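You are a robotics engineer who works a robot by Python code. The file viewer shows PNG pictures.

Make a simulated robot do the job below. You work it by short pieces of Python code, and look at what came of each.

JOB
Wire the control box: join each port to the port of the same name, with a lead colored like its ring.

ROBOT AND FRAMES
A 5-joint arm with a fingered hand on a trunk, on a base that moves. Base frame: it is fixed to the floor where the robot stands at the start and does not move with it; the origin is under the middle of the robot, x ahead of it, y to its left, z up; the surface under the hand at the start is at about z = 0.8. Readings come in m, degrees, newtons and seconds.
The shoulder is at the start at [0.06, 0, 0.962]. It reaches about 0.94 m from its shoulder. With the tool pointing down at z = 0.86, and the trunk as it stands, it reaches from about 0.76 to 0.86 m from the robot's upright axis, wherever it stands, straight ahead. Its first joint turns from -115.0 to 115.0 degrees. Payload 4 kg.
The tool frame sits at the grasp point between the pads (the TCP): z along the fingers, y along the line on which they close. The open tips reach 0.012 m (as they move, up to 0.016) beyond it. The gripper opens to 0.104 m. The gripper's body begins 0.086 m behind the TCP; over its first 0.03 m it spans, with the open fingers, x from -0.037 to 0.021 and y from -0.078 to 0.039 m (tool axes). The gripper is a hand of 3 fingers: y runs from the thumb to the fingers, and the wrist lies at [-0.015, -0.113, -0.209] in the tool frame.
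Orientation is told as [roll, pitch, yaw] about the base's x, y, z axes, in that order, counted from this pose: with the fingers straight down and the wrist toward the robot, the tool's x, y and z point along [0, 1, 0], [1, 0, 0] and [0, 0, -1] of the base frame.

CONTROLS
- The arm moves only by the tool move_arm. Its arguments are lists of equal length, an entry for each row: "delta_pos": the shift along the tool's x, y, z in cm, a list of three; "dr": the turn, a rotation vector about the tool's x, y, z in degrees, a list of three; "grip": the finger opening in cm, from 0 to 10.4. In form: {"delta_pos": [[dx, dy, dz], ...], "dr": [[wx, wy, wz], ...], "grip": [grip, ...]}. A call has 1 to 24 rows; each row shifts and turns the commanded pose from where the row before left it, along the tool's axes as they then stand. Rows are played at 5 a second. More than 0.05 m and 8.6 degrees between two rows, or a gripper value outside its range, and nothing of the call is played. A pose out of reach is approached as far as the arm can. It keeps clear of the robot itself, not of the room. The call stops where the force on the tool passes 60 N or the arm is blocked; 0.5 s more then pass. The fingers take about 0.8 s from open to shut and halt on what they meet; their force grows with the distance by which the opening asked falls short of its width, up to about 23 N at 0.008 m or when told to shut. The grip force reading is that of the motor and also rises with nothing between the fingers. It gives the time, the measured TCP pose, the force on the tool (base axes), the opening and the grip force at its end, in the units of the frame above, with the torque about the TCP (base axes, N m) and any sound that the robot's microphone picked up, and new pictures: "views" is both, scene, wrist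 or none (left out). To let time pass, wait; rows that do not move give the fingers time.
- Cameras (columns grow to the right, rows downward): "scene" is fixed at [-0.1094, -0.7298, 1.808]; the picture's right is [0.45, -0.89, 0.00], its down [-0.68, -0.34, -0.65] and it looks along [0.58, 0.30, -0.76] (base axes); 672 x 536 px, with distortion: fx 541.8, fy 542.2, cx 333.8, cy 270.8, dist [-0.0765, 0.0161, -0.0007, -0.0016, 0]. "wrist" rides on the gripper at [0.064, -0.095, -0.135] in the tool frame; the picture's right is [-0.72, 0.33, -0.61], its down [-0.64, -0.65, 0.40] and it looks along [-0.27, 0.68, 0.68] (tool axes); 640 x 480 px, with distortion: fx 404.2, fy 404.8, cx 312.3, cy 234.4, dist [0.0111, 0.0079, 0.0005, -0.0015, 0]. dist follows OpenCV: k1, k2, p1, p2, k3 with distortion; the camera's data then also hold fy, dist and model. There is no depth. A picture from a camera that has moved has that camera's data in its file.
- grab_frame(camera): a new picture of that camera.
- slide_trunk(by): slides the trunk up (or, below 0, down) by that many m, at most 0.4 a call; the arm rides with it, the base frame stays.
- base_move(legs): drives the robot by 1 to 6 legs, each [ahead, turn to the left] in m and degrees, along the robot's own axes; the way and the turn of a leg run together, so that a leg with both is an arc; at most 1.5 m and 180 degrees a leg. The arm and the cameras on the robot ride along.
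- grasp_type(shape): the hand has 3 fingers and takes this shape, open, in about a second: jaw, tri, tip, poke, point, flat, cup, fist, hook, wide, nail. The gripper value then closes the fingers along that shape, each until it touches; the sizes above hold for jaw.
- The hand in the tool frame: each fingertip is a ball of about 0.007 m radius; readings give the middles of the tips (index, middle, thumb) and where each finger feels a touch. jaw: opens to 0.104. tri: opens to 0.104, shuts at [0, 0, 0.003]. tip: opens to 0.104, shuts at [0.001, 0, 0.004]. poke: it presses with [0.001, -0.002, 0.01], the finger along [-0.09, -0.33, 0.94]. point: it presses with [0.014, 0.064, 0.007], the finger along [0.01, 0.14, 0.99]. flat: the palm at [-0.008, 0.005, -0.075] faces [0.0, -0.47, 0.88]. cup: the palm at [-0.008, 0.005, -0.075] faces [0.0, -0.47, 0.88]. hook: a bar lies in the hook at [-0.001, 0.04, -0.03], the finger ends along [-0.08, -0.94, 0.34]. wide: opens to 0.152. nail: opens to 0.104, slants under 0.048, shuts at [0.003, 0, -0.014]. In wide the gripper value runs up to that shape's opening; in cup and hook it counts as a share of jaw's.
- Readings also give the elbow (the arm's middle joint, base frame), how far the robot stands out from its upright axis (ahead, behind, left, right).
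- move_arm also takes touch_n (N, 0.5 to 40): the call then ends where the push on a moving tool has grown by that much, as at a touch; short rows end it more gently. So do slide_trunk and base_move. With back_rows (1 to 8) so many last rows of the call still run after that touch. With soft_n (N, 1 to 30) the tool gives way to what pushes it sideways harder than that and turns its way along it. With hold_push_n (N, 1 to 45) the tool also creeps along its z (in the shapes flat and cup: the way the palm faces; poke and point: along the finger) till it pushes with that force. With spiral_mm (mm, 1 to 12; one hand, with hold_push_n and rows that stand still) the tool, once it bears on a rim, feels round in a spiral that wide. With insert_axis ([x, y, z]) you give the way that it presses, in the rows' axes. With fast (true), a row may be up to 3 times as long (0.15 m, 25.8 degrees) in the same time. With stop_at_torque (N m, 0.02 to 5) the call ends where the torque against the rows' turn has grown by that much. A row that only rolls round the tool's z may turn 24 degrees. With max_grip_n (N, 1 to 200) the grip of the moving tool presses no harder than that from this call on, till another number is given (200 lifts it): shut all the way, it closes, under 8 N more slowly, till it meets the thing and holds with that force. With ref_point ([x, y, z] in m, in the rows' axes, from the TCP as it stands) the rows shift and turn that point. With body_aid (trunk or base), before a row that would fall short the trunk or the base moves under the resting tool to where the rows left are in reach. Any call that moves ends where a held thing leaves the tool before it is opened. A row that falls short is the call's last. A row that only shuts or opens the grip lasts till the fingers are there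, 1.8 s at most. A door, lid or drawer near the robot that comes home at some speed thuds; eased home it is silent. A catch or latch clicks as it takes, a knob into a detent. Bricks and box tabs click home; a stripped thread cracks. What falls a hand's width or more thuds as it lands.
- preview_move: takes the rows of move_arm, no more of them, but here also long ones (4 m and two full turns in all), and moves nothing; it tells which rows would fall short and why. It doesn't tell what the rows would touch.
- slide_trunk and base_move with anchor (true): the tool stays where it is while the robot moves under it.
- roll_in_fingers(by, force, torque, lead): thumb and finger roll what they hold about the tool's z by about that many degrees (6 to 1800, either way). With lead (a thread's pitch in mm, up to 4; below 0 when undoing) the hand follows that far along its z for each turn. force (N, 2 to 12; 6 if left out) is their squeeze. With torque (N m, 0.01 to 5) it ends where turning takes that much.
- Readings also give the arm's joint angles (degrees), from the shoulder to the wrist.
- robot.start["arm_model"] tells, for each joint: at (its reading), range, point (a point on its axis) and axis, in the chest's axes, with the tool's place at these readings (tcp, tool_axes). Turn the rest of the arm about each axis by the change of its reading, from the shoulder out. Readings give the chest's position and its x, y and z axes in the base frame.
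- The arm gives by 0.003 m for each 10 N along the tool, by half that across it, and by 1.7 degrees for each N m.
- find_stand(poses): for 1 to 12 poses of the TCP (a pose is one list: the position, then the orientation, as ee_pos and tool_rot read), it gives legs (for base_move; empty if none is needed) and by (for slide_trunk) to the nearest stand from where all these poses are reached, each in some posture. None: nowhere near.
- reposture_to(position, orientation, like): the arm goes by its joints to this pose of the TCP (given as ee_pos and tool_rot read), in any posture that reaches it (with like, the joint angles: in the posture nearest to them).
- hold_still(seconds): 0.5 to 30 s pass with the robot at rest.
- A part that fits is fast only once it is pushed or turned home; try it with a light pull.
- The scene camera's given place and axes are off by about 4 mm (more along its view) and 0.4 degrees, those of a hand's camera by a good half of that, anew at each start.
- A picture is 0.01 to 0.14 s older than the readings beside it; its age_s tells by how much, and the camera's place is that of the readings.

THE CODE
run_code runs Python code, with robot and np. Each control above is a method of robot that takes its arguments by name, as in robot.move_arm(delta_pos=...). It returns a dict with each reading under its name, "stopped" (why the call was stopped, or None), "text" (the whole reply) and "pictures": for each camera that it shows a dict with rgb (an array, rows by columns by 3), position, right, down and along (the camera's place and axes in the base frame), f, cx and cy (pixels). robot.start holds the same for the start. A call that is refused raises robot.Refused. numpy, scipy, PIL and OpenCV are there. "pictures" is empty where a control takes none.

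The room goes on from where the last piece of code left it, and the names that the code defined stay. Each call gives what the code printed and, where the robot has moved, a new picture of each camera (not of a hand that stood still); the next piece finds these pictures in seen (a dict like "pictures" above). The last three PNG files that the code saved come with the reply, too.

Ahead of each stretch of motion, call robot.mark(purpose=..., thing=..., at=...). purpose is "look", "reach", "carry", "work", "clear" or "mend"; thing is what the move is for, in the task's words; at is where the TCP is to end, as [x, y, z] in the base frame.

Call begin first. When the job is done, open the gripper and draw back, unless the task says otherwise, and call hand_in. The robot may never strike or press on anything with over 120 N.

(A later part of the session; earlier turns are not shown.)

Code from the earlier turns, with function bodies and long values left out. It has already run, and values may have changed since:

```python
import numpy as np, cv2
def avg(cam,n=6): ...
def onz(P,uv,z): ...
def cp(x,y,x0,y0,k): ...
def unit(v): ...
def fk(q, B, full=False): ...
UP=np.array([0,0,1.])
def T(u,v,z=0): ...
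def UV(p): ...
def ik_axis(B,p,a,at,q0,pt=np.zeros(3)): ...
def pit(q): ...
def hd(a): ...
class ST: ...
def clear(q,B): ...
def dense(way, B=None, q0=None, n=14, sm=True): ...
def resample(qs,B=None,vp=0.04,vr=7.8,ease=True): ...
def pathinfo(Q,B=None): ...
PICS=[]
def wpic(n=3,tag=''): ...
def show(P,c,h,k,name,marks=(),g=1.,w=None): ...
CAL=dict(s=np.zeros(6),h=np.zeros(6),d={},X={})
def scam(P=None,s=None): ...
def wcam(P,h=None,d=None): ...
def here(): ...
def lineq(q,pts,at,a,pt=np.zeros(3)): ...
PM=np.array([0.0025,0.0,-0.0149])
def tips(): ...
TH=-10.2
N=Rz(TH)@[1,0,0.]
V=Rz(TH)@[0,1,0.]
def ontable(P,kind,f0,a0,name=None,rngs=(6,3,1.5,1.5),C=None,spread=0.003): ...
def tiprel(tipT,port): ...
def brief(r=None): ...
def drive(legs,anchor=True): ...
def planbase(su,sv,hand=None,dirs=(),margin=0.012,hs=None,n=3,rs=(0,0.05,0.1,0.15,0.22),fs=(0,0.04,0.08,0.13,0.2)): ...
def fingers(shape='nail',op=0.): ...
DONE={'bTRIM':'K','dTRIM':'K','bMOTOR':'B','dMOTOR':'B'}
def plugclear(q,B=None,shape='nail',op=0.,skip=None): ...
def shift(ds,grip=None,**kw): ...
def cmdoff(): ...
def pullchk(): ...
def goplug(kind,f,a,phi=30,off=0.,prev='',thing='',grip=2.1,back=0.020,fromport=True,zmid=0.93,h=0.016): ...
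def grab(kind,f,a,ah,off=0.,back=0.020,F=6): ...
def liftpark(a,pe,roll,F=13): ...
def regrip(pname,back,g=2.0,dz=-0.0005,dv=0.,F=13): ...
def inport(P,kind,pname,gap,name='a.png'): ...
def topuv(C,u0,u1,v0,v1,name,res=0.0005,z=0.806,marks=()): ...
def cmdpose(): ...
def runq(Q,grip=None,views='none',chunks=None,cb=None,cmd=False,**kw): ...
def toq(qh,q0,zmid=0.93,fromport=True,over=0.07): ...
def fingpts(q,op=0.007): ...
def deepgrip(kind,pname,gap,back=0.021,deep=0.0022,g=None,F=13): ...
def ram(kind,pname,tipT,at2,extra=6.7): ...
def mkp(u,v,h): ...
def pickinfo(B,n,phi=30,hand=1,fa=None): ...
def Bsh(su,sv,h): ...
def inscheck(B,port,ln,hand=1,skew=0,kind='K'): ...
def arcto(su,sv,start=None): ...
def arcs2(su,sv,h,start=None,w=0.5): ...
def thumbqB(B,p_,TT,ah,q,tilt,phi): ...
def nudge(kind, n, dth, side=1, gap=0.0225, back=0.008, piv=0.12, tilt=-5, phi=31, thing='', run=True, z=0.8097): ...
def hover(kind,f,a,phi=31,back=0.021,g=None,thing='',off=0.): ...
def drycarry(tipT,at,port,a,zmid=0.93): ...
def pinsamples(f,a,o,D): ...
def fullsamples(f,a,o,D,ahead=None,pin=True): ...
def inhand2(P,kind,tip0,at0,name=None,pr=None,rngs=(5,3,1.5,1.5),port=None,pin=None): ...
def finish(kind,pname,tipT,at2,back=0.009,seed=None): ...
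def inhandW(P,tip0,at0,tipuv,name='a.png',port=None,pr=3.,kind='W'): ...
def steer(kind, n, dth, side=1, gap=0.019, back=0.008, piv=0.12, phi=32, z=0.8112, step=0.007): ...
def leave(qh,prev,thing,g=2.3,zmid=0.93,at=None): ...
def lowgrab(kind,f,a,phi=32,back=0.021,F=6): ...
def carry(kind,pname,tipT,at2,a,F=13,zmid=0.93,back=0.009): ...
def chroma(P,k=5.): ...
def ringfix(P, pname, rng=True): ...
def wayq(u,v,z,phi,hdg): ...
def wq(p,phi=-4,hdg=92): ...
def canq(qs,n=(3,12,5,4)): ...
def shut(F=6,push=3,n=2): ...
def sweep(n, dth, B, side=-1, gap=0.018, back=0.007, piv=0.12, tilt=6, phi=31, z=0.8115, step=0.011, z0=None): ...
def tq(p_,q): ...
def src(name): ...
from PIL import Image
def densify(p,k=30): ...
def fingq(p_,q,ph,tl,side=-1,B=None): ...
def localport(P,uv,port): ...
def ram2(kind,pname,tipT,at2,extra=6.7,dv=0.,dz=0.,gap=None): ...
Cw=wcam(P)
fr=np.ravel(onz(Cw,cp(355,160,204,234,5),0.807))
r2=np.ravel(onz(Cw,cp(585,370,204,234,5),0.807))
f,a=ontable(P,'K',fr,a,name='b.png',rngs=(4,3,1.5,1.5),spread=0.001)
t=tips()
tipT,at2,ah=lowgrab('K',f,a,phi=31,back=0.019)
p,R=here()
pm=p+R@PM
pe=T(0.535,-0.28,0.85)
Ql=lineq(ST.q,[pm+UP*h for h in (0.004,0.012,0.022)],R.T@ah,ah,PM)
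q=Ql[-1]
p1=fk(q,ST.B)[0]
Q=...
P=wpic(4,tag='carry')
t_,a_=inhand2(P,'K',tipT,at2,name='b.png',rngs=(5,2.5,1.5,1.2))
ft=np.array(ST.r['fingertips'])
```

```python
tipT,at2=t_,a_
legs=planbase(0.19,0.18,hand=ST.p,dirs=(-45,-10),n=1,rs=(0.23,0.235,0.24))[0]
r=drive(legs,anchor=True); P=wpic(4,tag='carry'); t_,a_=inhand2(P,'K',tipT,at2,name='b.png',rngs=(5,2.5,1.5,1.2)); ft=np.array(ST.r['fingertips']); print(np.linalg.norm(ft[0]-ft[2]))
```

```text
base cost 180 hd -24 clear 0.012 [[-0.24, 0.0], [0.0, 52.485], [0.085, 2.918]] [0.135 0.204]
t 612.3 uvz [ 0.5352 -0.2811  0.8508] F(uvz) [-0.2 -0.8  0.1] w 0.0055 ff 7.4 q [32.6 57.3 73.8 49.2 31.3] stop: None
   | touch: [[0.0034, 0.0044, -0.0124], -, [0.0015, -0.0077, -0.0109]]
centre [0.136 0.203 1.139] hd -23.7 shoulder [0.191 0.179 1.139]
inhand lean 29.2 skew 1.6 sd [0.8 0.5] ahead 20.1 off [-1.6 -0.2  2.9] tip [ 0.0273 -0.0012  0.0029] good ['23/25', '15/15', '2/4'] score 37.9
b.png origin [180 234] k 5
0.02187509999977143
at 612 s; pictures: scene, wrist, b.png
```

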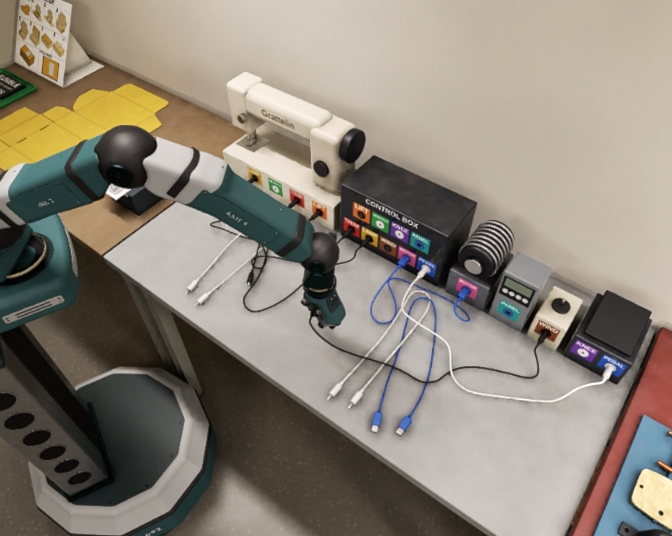

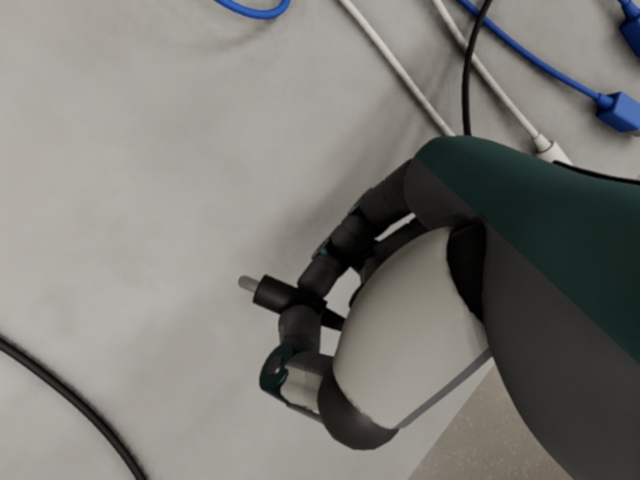

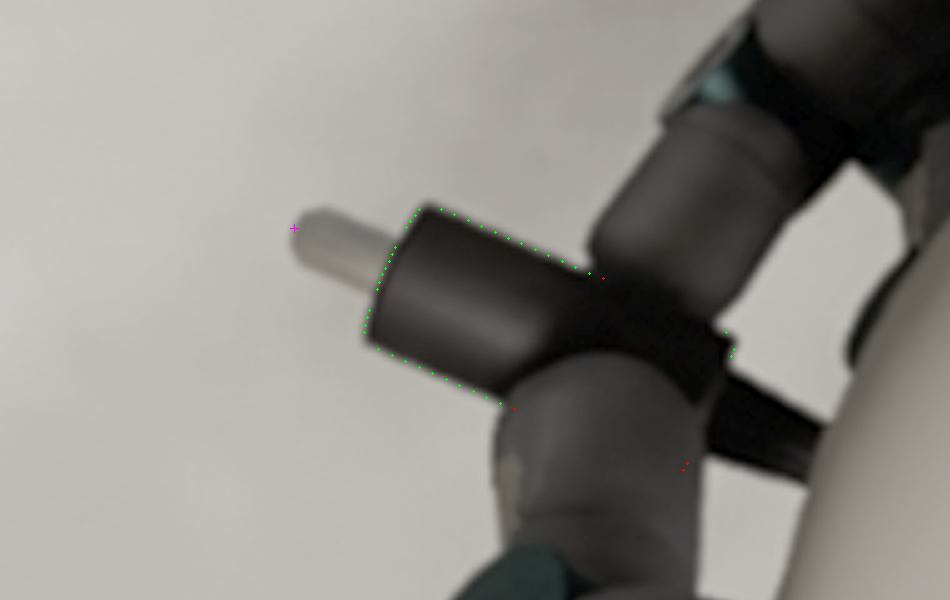

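```python
tipT,at2=t_,a_; port=CAL['X']['bWIND']; print(UV(port),UV(CAL['X']['bMOTOR']),UV(CAL['X']['bLAMP']))
for d in (-0.03,-0.02,-0.01,-0.004,0.002,0.005,0.0094):
    q,e=ik_axis(ST.B,port+N*d,N,at2,[5,70,55,20,63],tipT); p_,R_=fk(q,ST.B); print(d,q.round(),round(e,2),'tilt %.0f'%-np.degrees(np.arcsin(R_[2,1])),np.round(clear(q,ST.B),3),plugclear(q,ST.B))
for nm,s_ in fingers('nail')[:9]: print(nm,(UV(p_+R_@s_[:3]-CAL['X']['bMOTOR'])*1000).round(1),s_[3].round(4))
```

```text
[ 0.8032 -0.302   0.8454] [ 0.8033 -0.3559  0.8455] [ 0.8031 -0.248   0.8455]
-0.03 [20. 65. 69. 12. 58.] 0.0 tilt 15 [0.045 6.   ] (np.float64(0.0155), 'i1', 'bMOTOR')
-0.02 [19. 66. 66. 14. 59.] 0.0 tilt 16 [0.042 4.   ] (np.float64(0.0088), 'i1', 'bMOTOR')
-0.01 [19. 68. 63. 16. 59.] 0.0 tilt 16 [0.034 4.   ] (np.float64(0.0042), 'i1', 'bMOTOR')
-0.004 [19. 69. 61. 18. 60.] 0.0 tilt 16 [0.029 4.   ] (np.float64(0.0039), 'i1', 'bMOTOR')
0.002 [18. 69. 59. 19. 60.] 0.0 tilt 17 [0.024 4.   ] (np.float64(0.0013), 'i1', 'bMOTOR')
0.005 [18. 70. 58. 19. 60.] 0.0 tilt 17 [0.022 4.   ] (np.float64(-0.0006), 'i1', 'bMOTOR')
0.0094 [18. 71. 56. 20. 61.] 0.0 tilt 17 [0.019 4.   ] (np.float64(-0.0018), 'i1', 'bMOTOR')
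i0 [-18.5  42.7  -0.9] 0.007
i0 [-19.2  35.9  -2.7] 0.0073
i0 [-19.9  29.2  -4.5] 0.0077
i1 [-20.7  22.3  -6.3] 0.008
i1 [-24.2  18.    0.6] 0.0083
i1 [-27.8  13.7   7.4] 0.0087
i2 [-31.4   9.3  14.5] 0.009
i2 [-38.3   7.5  26.6] 0.0097
i2 [-45.1   5.7  38.7] 0.0103
at 612 s; pictures: none, as the robot has not moved
```

```python
code='''
def usbclear(q,n,op=0.,shape='nail',B=None):
    P,R=fk(q,ST.B if B is None else B); best=(9,'')
    F=fingers(shape,op); F2=[]
    for i in range(len(F)-1):
        F2.append(F[i])
        if F[i][0][0]==F[i+1][0][0] and F[i][0][0] in 'itm': F2.append((F[i][0],(F[i][1]+F[i+1][1])/2))
    for nm,s_ in F2:
        u,v,z=UV(P+R@s_[:3]-CAL['X'][n])
        d=min(np.linalg.norm([max(-0.0275-u,0),max(abs(v)-0.0075,0),max(abs(z)-0.0065,0)]),np.hypot(max(-0.04-u,0),max(np.hypot(v,z)-.003,0)))-s_[3]
        if d<best[0]: best=(round(float(d)*1000,1),nm)
    return best
def gripq(port,gap,ln,back=0.0215,deep=0.002,skew=-2.,seed=None,B=None):
    at=unit([np.cos(np.radians(ln)),np.tan(np.radians(skew)),np.sin(np.radians(ln))]); out=np.array([-at[2],0,at[0]])
    return ik_axis(ST.B if B is None else B,port-N*(gap+back),N,at,ST.q if seed is None else seed,PM-out*deep)
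'''
open('lib34.py','a').write(code); exec(code); sd=[18,70,58,19,60]
for d in (0.002,0.005,0.0094): q,e=ik_axis(ST.B,port+N*d,N,at2,sd,tipT); print('now',d,usbclear(q,'bMOTOR'))
for ln in (30,35,40,44):
    for deep in (0,0.002):
        q0,e=gripq(port,0.0045,ln,deep=deep,seed=sd); q1,e=gripq(port,0,ln,deep=deep,seed=sd)
        print(ln,deep,'open',usbclear(q0,'bMOTOR',0.004),'shut',usbclear(q0,'bMOTOR'),'home',usbclear(q1,'bMOTOR'),'tilt %.0f'%-np.degrees(np.arcsin(fk(q1,ST.B)[1][2,1])),plugclear(q0,ST.B,op=0.004,skip='bMOTOR'))
```

```text
now 0.002 (48.3, 'body')
now 0.005 (-0.8, 'i1')
now 0.0094 (-0.1, 'i1')
30 0 open (45.0, 'body') shut (45.0, 'body') home (-0.0, 'i1') tilt 20 (np.float64(0.0102), 't1', 'bLAMP')
30 0.002 open (-0.0, 'i2') shut (43.6, 'body') home (41.2, 'body') tilt 20 (np.float64(0.0085), 't1', 'bLAMP')
35 0 open (47.2, 'body') shut (47.2, 'body') home (44.5, 'body') tilt 18 (np.float64(0.0086), 't1', 'bLAMP')
35 0.002 open (46.0, 'body') shut (46.0, 'body') home (43.2, 'body') tilt 18 (np.float64(0.007), 't1', 'bLAMP')
40 0 open (49.2, 'body') shut (49.2, 'body') home (46.3, 'body') tilt 15 (np.float64(0.007), 't1', 'bLAMP')
40 0.002 open (48.1, 'body') shut (48.1, 'body') home (45.1, 'body') tilt 15 (np.float64(0.0055), 't1', 'bLAMP')
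44 0 open (50.7, 'body') shut (50.7, 'body') home (47.6, 'body') tilt 13 (np.float64(0.0058), 't1', 'bLAMP')
44 0.002 open (49.7, 'body') shut (49.7, 'body') home (46.6, 'body') tilt 13 (np.float64(0.0044), 't1', 'bLAMP')
at 612 s; pictures: none, as the robot has not moved
```

```python
code=code.replace("best=(9,'')","best=(999,'')").replace("if d<best[0]:","if d*1000<best[0]:")
open('lib34.py','a').write(code); exec(code)
for d in (0.002,0.005,0.0094): q,e=ik_axis(ST.B,port+N*d,N,at2,sd,tipT); print('now',d,usbclear(q,'bMOTOR'))
for ln in (30,35,40,44):
    for deep in (0,0.002):
        q0,e=gripq(port,0.0045,ln,deep=deep,seed=sd); q1,e=gripq(port,0,ln,deep=deep,seed=sd)
        print(ln,deep,'open',usbclear(q0,'bMOTOR',0.004),'shut',usbclear(q0,'bMOTOR'),'home',usbclear(q1,'bMOTOR'),'tilt %.0f'%-np.degrees(np.arcsin(fk(q1,ST.B)[1][2,1])))
```

```text
now 0.002 (1.3, 'i1')
now 0.005 (-0.8, 'i1')
now 0.0094 (-2.5, 'i1')
30 0 open (0.6, 'i2') shut (3.2, 'i1') home (-0.0, 'i1') tilt 20
30 0.002 open (-0.0, 'i2') shut (3.1, 'i2') home (0.1, 'i2') tilt 20
35 0 open (1.7, 'i1') shut (4.7, 'i1') home (1.5, 'i1') tilt 18
35 0.002 open (1.2, 'i2') shut (4.3, 'i2') home (2.0, 'i1') tilt 18
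40 0 open (2.7, 'i1') shut (5.9, 'i1') home (3.1, 'i1') tilt 15
40 0.002 open (2.4, 'i1') shut (5.5, 'i2') home (3.5, 'i1') tilt 15
44 0 open (3.5, 'i1') shut (6.5, 'i1') home (4.0, 'i1') tilt 13
44 0.002 open (3.1, 'i1') shut (6.4, 'i1') home (4.4, 'i1') tilt 13
at 612 s; pictures: none, as the robot has not moved
```

```python
robot.mark(purpose="carry",thing="black lead's other plug to the box's WIND port",at=(port-N*0.03).tolist())
tipT,at2=finish('K','bWIND',tipT,at2,back=0.008,seed=sd)
```

```text
pre [19. 68. 62. 17. 60.] err 0.0 0.0 clear at home (np.float64(0.013363631265063979), 4) y [ 0.03 -0.95 -0.3 ]
rows 11 min clear 0.032 part 4 row 10 qmin [19. 57. 62. 17. 33.] qmax [32. 68. 74. 47. 60.]
t 615.0 uvz [ 0.7679 -0.3023  0.8333] F(uvz) [-0.   0.8 -0.2] w 0.0058 ff 3.3 q [18.9 68.4 61.1 17.2 59.5] stop: None
   | touch: [[0.0018, 0.0039, -0.011], -, [0.0016, -0.0069, -0.0116]]
rings [('bKNEE', [1.0, 2.2], 0.88), ('bNEEDLE', [2.0, 2.1], 0.95), ('bPANEL', [0.8, 2.4], 0.68), ('bWIND', [0.9, 1.2], 0.92)]
inhand lean 29.0 skew 1.0 sd [0.8 0.5] ahead 20.1 off [-1.7 -0.4  3.1] tip [ 0.0273 -0.0017  0.0031] good ['23/25', '15/15', '2/4'] score 37.2
   tip-port [-7.9 -1.2 -0.8] axis off (v,z deg) [0.4 0.3]
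a.png origin [181 235] k 5
at 615 s; pictures: scene, wrist, a.png
```

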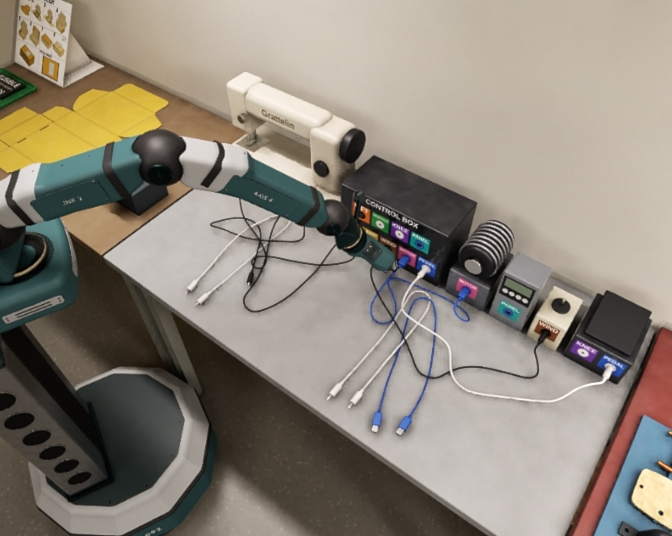

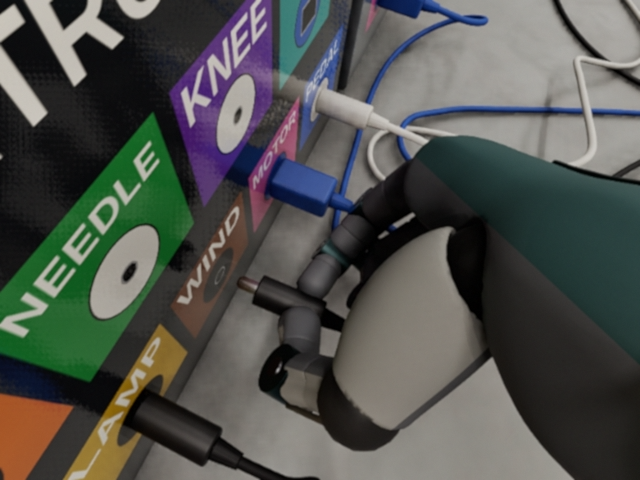

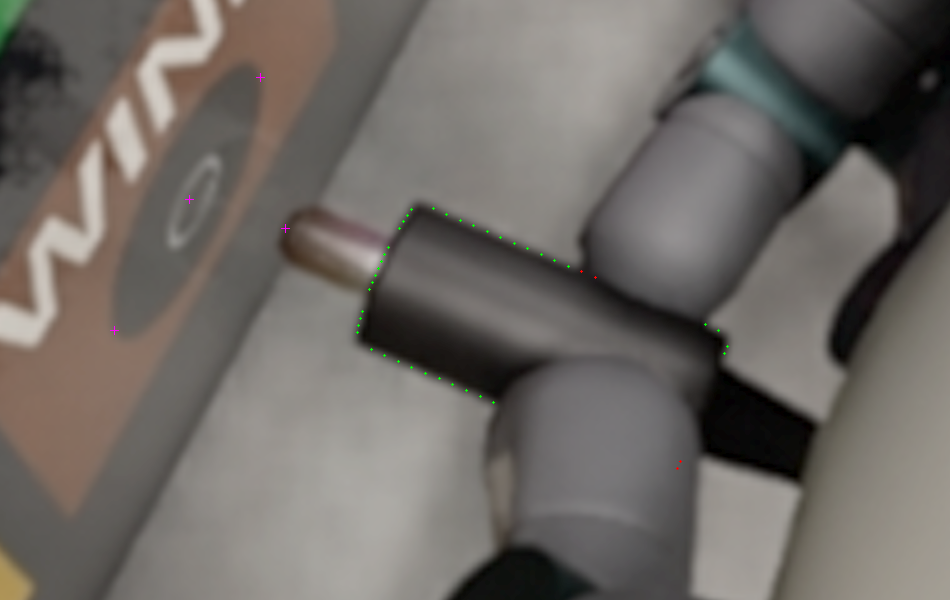

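```python
P=PICS[-1]; pl_=localport(P,cp(193,201,181,235,5),CAL['X']['bWIND']); e=tiprel(tipT,pl_); print(e); d=np.array([0,0,0.3])-e
robot.mark(purpose="work",thing="black lead's plug into the box's WIND port",at=(port-N*0.015).tolist())
us=np.arange(d[0]+5.6,2,-1.7)[::-1]
r=shift([(1,d[1]*.8,d[2]*.8)]+[(u,d[1],d[2]) for u in us],touch_n=4); P=wpic(5,tag='fed')
t_,a_=inhand2(P,'K',tipT,at2,name='a.png',port=pl_)
```

```text
local shift [-0.3 -0.  -0.1]
[-7.6 -1.2 -0.7]
t 617.3 uvz [ 0.7791 -0.3015  0.8367] F(uvz) [-1.8 -0.3  0.2] w 0.0059 ff 6.5 q [18.3 69.4 58.5 18.8 60.2] stop: stopped in row 8: the force on the tool changed by as much as was asked
   | touch: [[0.0021, 0.0041, -0.0089], -, [0.0008, -0.0084, -0.0105]]
inhand lean 30.1 skew 2.4 sd [0.9 0.6] ahead 19.5 off [-2.4 -0.5  4.1] tip [ 0.026  -0.0008  0.0046] good ['22/24', '15/15', '2/4'] score 35.6
   tip-port [ 1.9 -0.1  0.3] axis off (v,z deg) [-0.7 -1. ]
a.png origin [181 237] k 5
at 617 s; pictures: scene, wrist, a.png
```

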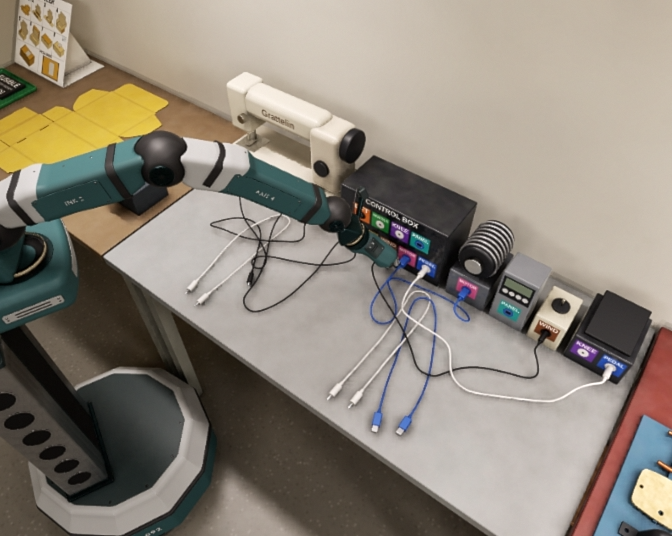

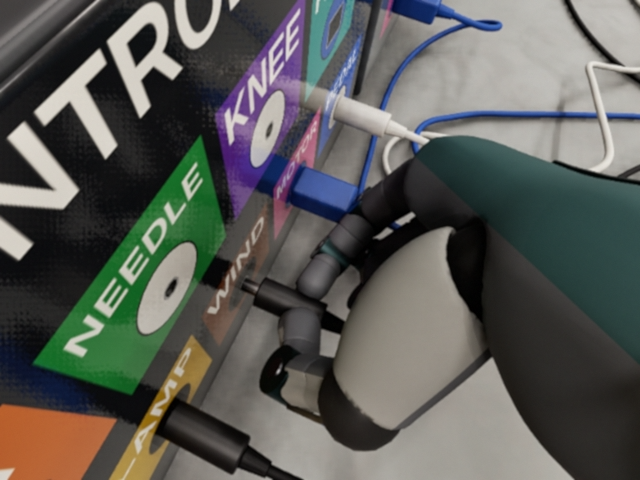

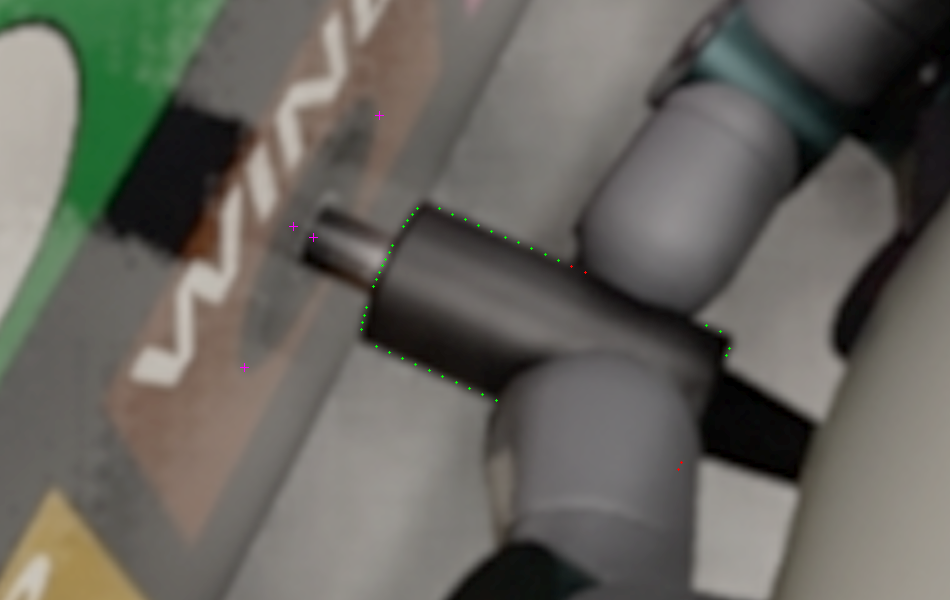

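```python
tipT,at2=t_,a_
r=shift([(1.5,0,0),(3.5,0.1,0),(5.5,0.2,0),(7.2,0.3,0),(8.5,0.3,0)],touch_n=13,max_grip_n=13,cmd=True); P=wpic(5,tag='fed'); show(P,(280,295),55,5,'a.png',w=80,g=.7)
p,R=here(); t_,a_=inhand2(P,'K',tipT-at2*0.002,at2,name='b.png',port=pl_)
```

```text
t 619.0 uvz [ 0.7799 -0.301   0.8357] F(uvz) [-4.3  3.   1.6] w 0.005 ff 12.9 q [18.4 69.7 58.  19.2 61.2] stop: stopped in row 5: the force on the tool changed by as much as was asked
   | touch: [[0.0012, 0.0045, -0.0084], -, [0.0019, -0.0076, -0.01]]
a.png origin 200 240 k 5
inhand lean 30.8 skew 1.1 sd [0.9 0.6] ahead 19.7 off [-2.5 -0.6  4.2] tip [ 0.0259 -0.0015  0.0052] good ['22/24', '14/15', '2/4'] score 32.9
   tip-port [ 2.6  0.8 -0.9] axis off (v,z deg) [ 0.  -1.1]
b.png origin [183 239] k 5
at 619 s; pictures: scene, wrist, a.png, b.png
```

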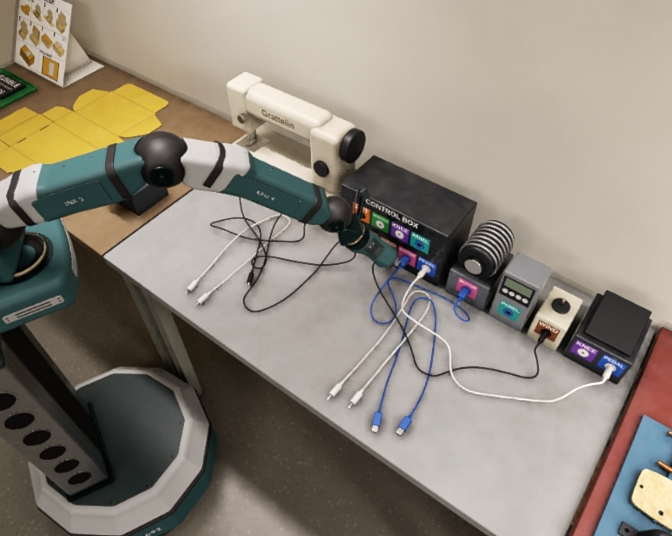

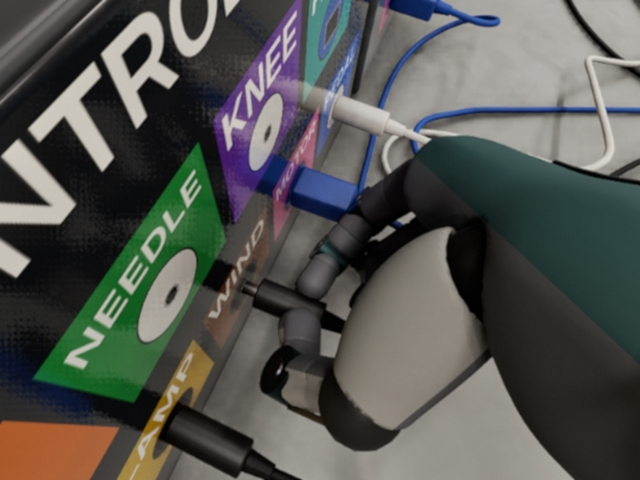

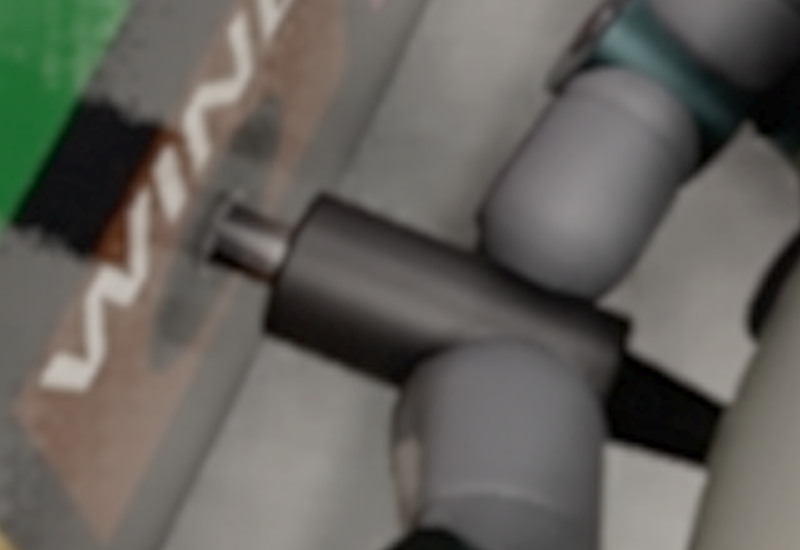

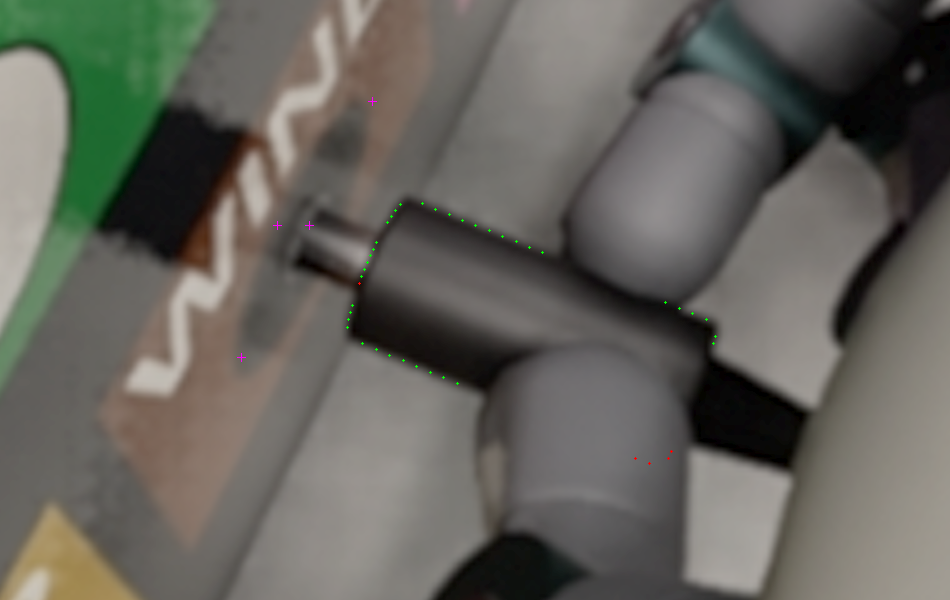

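```python
tipT,at2=t_,a_; p,R=here(); cT=tipT-at2*0.029; cW=p+R@cT; print('now',usbclear(ST.q,'bMOTOR'),(UV(cW-pl_)*1000).round(1), 'lean/skew of N',np.degrees(np.arctan2((R.T@N)[2],(R.T@N)[0])).round(1),np.degrees(np.arcsin((R.T@N)[1])).round(1))
for ln,sk in [(31,0),(34,-2),(36,-2),(36,-5),(39,-2),(39,-5),(42,-3)]:
    at=unit([np.cos(np.radians(ln)),np.tan(np.radians(sk)),np.sin(np.radians(ln))]); o=[]
    for d in (0,0.002,0.004,0.0065):
        q,e=ik_axis(ST.B,cW+N*d,N,at,ST.q,cT); o.append(usbclear(q,'bMOTOR')[0])
    print(ln,sk,o,q.round())
```

```text
now (0.2, 'i1') [-26.4   0.8  -0.4] lean/skew of N 29.7 0.8
31 0 [2.6, 1.1, -0.3, -1.5] [18. 70. 57. 19. 63.]
34 -2 [4.3, 3.0, 1.5, -0.2] [18. 69. 59. 16. 66.]
36 -2 [4.9, 3.5, 2.2, 0.5] [18. 69. 62. 12. 67.]
36 -5 [4.4, 3.9, 3.6, 1.8] [18. 70. 59. 18. 71.]
39 -2 [5.6, 4.3, 3.1, 1.5] [18. 68. 65.  7. 68.]
39 -5 [5.1, 4.7, 4.4, 2.8] [18. 69. 63. 12. 72.]
42 -3 [6.1, 5.4, 4.2, 2.8] [18. 68. 67.  3. 71.]
at 619 s; pictures: none, as the robot has not moved
```

```python
a0=R.T@N; a1=unit([np.cos(np.radians(36.5)),np.tan(np.radians(-4)),np.sin(np.radians(36.5))]); q=ST.q; Q=[]
c0=cW+V*(-0.0005)+UP*0.0003
for t,d in [(0.35,0.0003),(0.7,0.0008),(1,0.0015),(1,0.003),(1,0.0045),(1,0.006)]:
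    q,e=ik_axis(ST.B,c0+N*d,N,unit(a0+(a1-a0)*t),q,cT); Q.append(q)
r=runq(np.array(Q),touch_n=10); brief(); P=wpic(5,tag='fed'); show(P,(280,295),55,5,'a.png',w=80,g=.7)
p,R=here(); t_,a_=inhand2(P,'K',cT+a1*0.028,a1,name='b.png',port=pl_)
```

```text
t 620.8 uvz [ 0.7839 -0.3002  0.8374] F(uvz) [-9.9  0.9  0.1] w 0.0053 ff 12.6 q [18.1 69.1 60.6 15.2 68.9] stop: None
   | touch: [[0.0023, 0.0044, -0.0091], -, [0.0012, -0.0079, -0.0099]]
a.png origin 200 240 k 5
inhand lean 37.0 skew -3.9 sd [1.  0.7] ahead 18.8 off [-1.7 -0.2  2.3] tip [ 0.0231 -0.0043  0.0053] good ['22/25', '14/15', '3/4'] score 31.6
   tip-port [4.5 1.6 0.8] axis off (v,z deg) [ 0.7 -1. ]
b.png origin [184 241] k 5
at 621 s; pictures: scene, wrist, a.png, b.png
```

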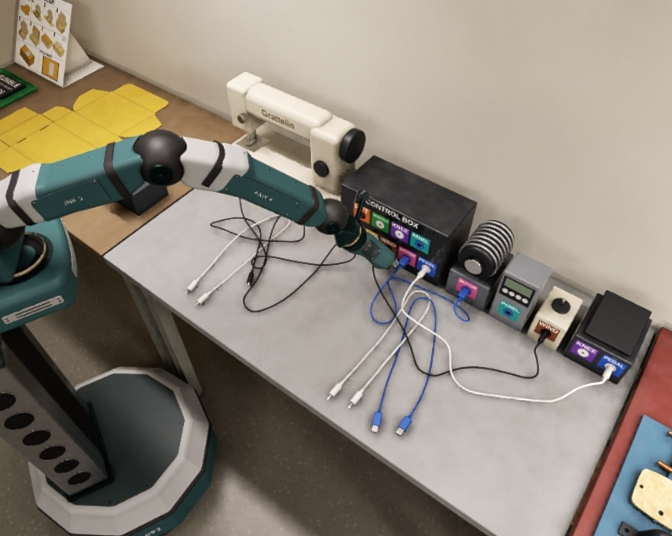

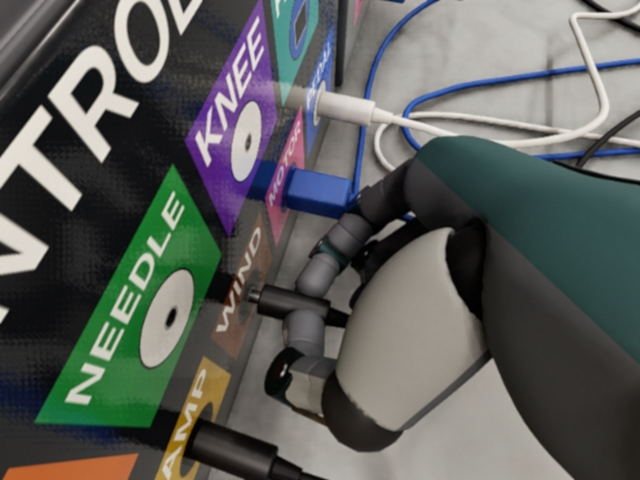

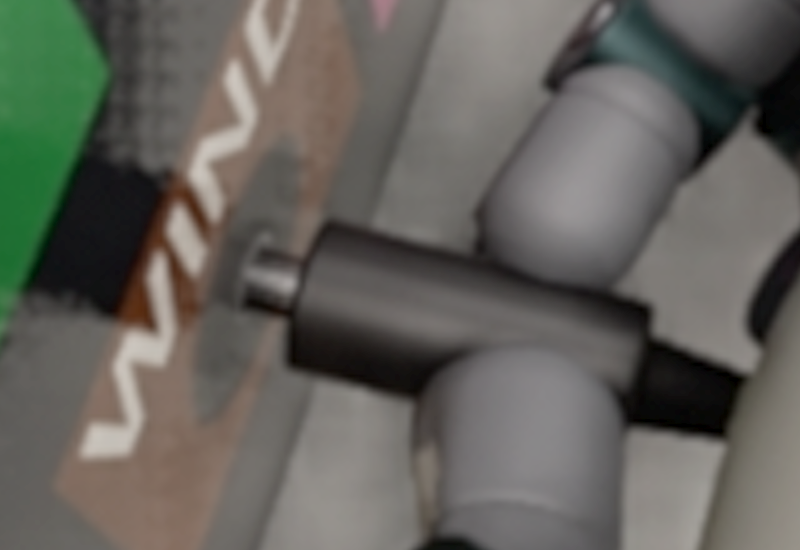

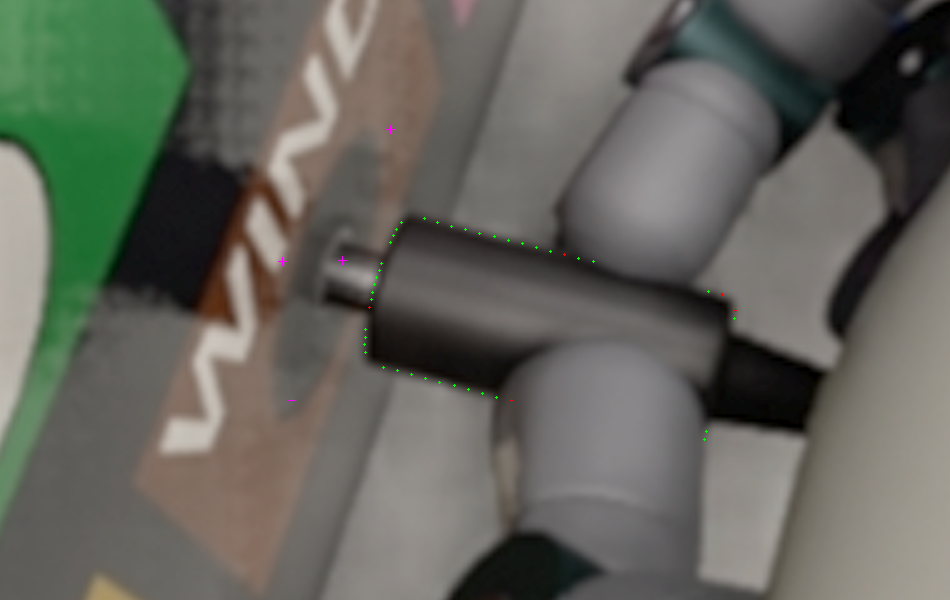

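```python
tipT,at2=t_,a_
r=shift([(2,0,0.2),(4,0,0.3),(5.6,0,0.4),(6.8,0,0.5)],touch_n=9,cmd=True); snap='snap' in r['text']
if snap: pullchk(); DONE['bWIND']='K'
P=wpic(5,tag='home'); show(P,(280,295),55,5,'a.png',w=80,g=.7); print(snap)
```

```text
t 621.8 uvz [ 0.7865 -0.2983  0.8375] F(uvz) [-11.4  -1.7  -0.3] w 0.0053 ff 13.3 q [17.8 69.2 60.4 15.5 69.3] stop: None
   | touch: [[0.003, 0.0053, -0.0088], -, [0.0016, -0.0091, -0.0101]]
a.png origin 200 240 k 5
False
at 622 s; pictures: scene, wrist, a.png
```

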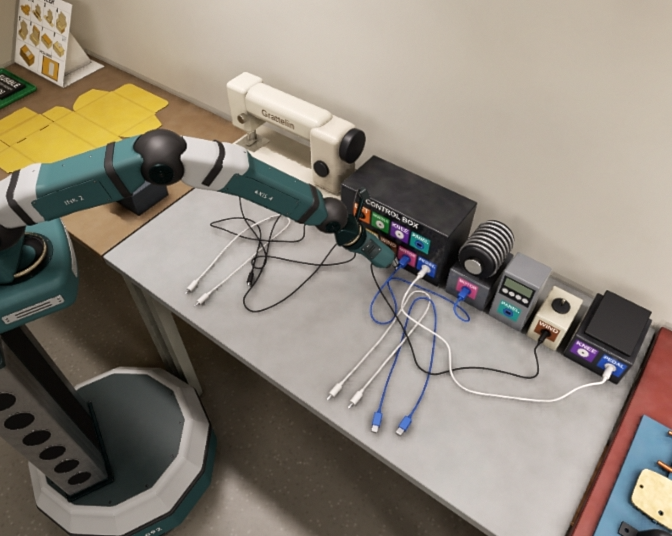

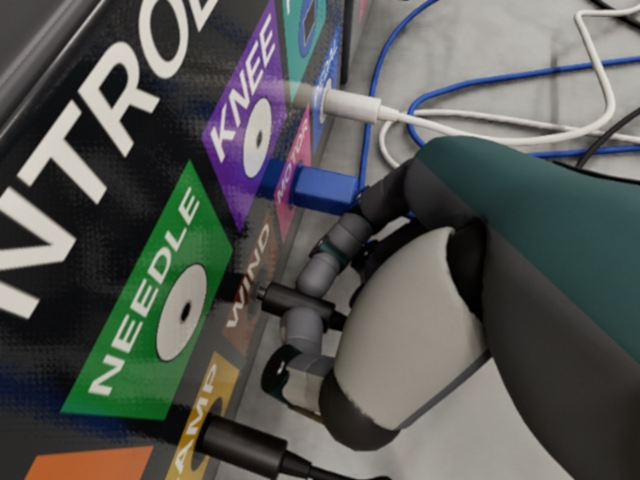

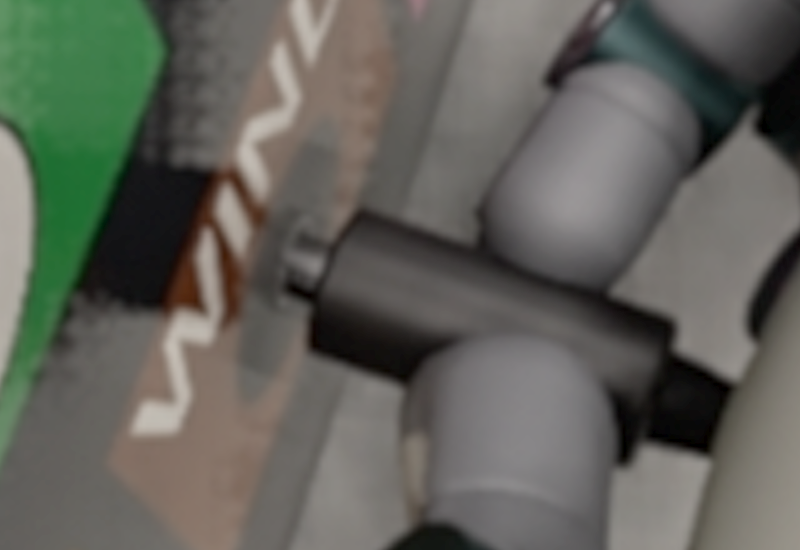

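```python
keep=CAL['X']['bWIND'].copy(); pl_=localport(P,cp(296,262,200,240,5),keep); CAL['X']['bWIND']=(pl_+keep)/2
tipT,at2=deepgrip('K','bWIND',0.0036,back=0.021,deep=0.0015,g=1.7)
```

```text
local shift [-0.3  0.6 -0.2]
regrip shift [-2.6  0.9 -6.4]
t 624.6 uvz [ 0.7845 -0.2976  0.8327] F(uvz) [1.  2.7 3.2] w 0.0161 ff 0.0 q [17.9 68.9 61.8 13.9 68.9] stop: None
   | touch: [[0.0056, 0.0525, -0.0329], -, -]
err [-0.7 -0.4  1.8]
t 625.9 uvz [ 0.784  -0.2963  0.8307] F(uvz) [-4.5 -3.2 -0.7] w 0.0078 ff 13.0 q [17.8 69.1 61.7 14.2 69.3] stop: None
   | meanF(uvz) [-1.4 -1.2  1.1]
   | touch: [[0.0043, 0.0059, -0.0135], -, [0.0022, -0.0057, -0.0174]]
inhand lean 32.0 skew -0.9 sd [0.8 0.6] ahead 19.8 off [ 0.5 -0.  -0.8] tip [ 0.028  -0.0015 -0.0004] good ['21/25', '14/15', '4/4'] score 34.1
   tip-port [4.8 0.4 0.9] axis off (v,z deg) [-3.9  2.9]
b.png origin [184 229] k 5
at 626 s; pictures: scene, wrist, b.png
```

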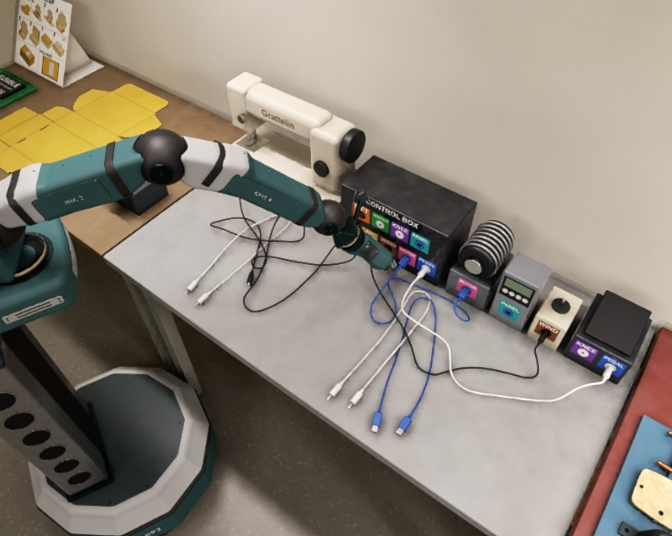

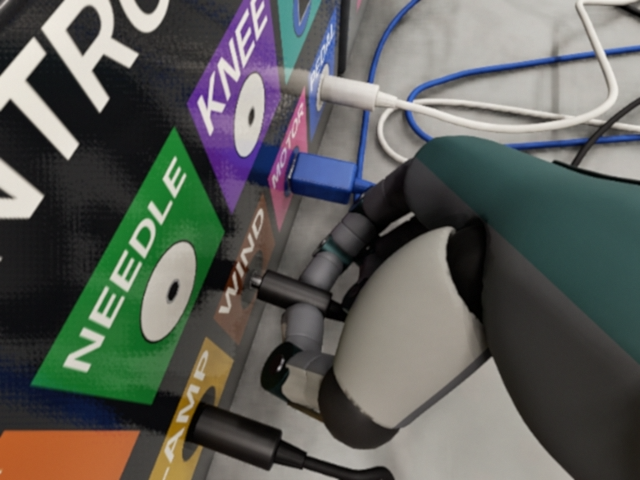

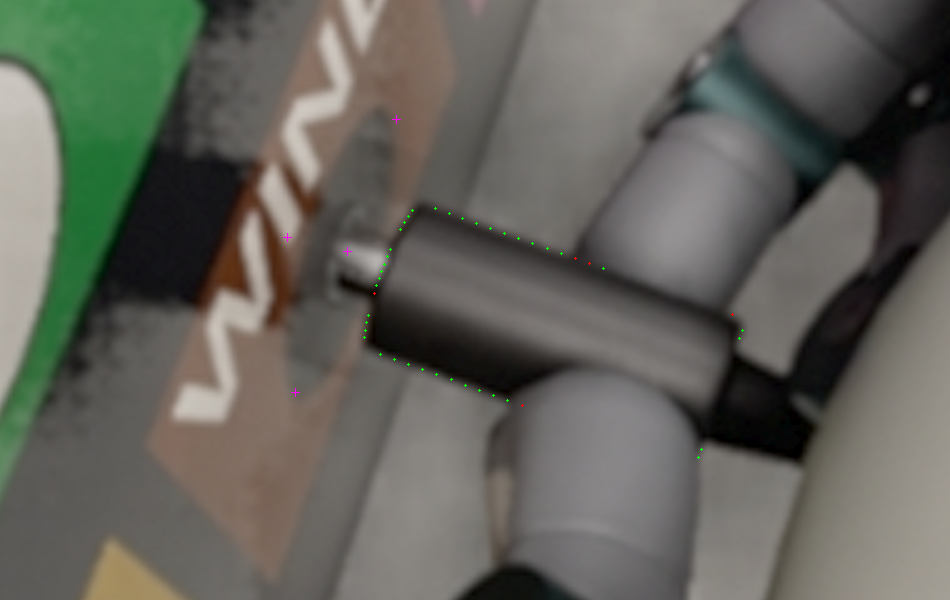

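```python
print(ram2('K','bWIND',tipT,at2,dv=-1.4,dz=1.0,gap=4.0,extra=7.0))
```

```text
t 627.6 uvz [ 0.791  -0.2974  0.8326] F(uvz) [-13.6  -2.5   0.2] w 0.0077 ff 13.3 q [17.5 70.2 59.  16.1 69.9] stop: None
   | touch: [[0.0034, 0.0061, -0.0133], -, [0.0018, -0.0072, -0.0163]]
   | heard: snap
t 628.7 uvz [ 0.788  -0.2973  0.8331] F(uvz) [ 3.8 -2.8 -1.4] w 0.0069 ff 13.6 q [17.8 69.3 60.7 15.2 69.4] stop: None
   | meanF(uvz) [ 2.8 -3.2 -1. ]
   | touch: [[0.0041, 0.0067, -0.0134], -, [0.0023, -0.0079, -0.0151]]
a.png origin 200 240 k 5
True
at 629 s; pictures: scene, wrist, a.png
```

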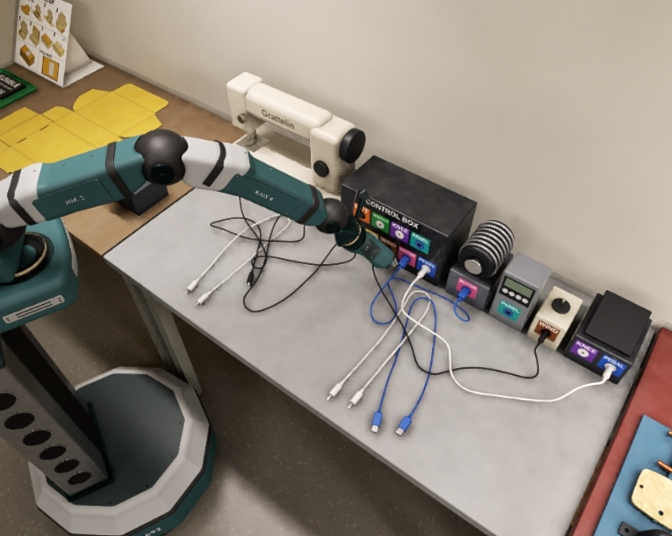

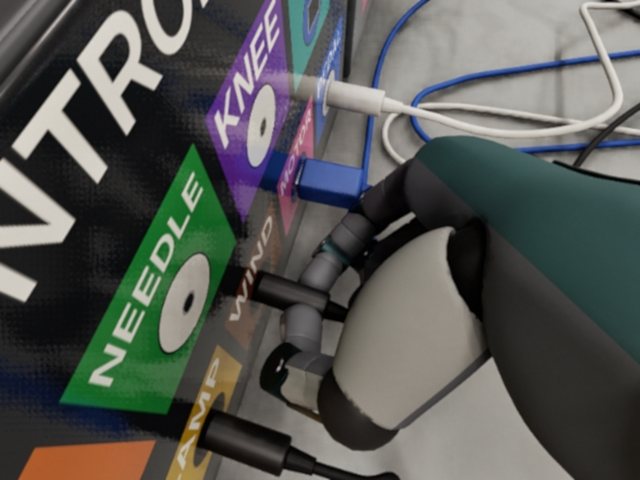

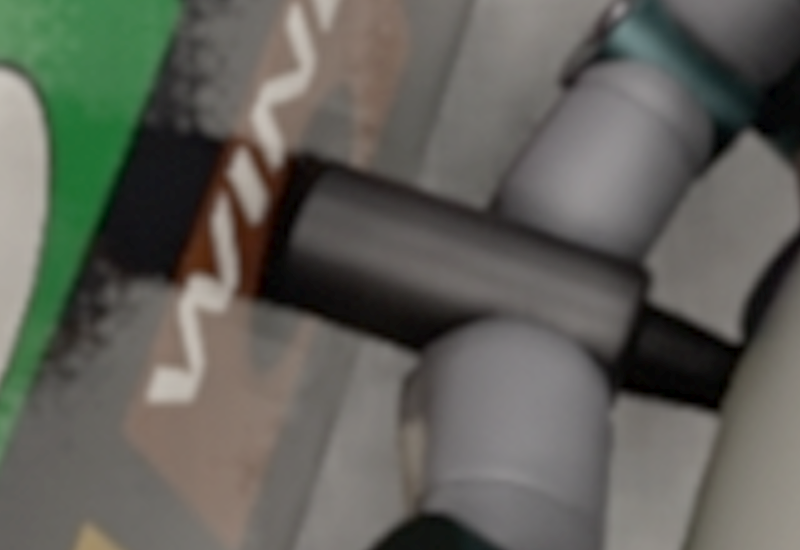

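```python
S=avg('scene',8); Cs=scam(S); topuv(Cs,0.38,0.82,-0.33,0.27,'a.png',res=0.0005)
Pk=[p for p in PICS if abs(p['r']['time']-582.2)<0.3][0]; topuv(wcam(Pk),0.42,0.68,-0.24,0.04,'b.png',res=0.0003,z=0.804)
Image.fromarray(Pk['rgb'][0:200,380:640]).resize((1300,1000),Image.BICUBIC).save('c.png')
```

```text
at 629 s; pictures: a.png, b.png, c.png
```

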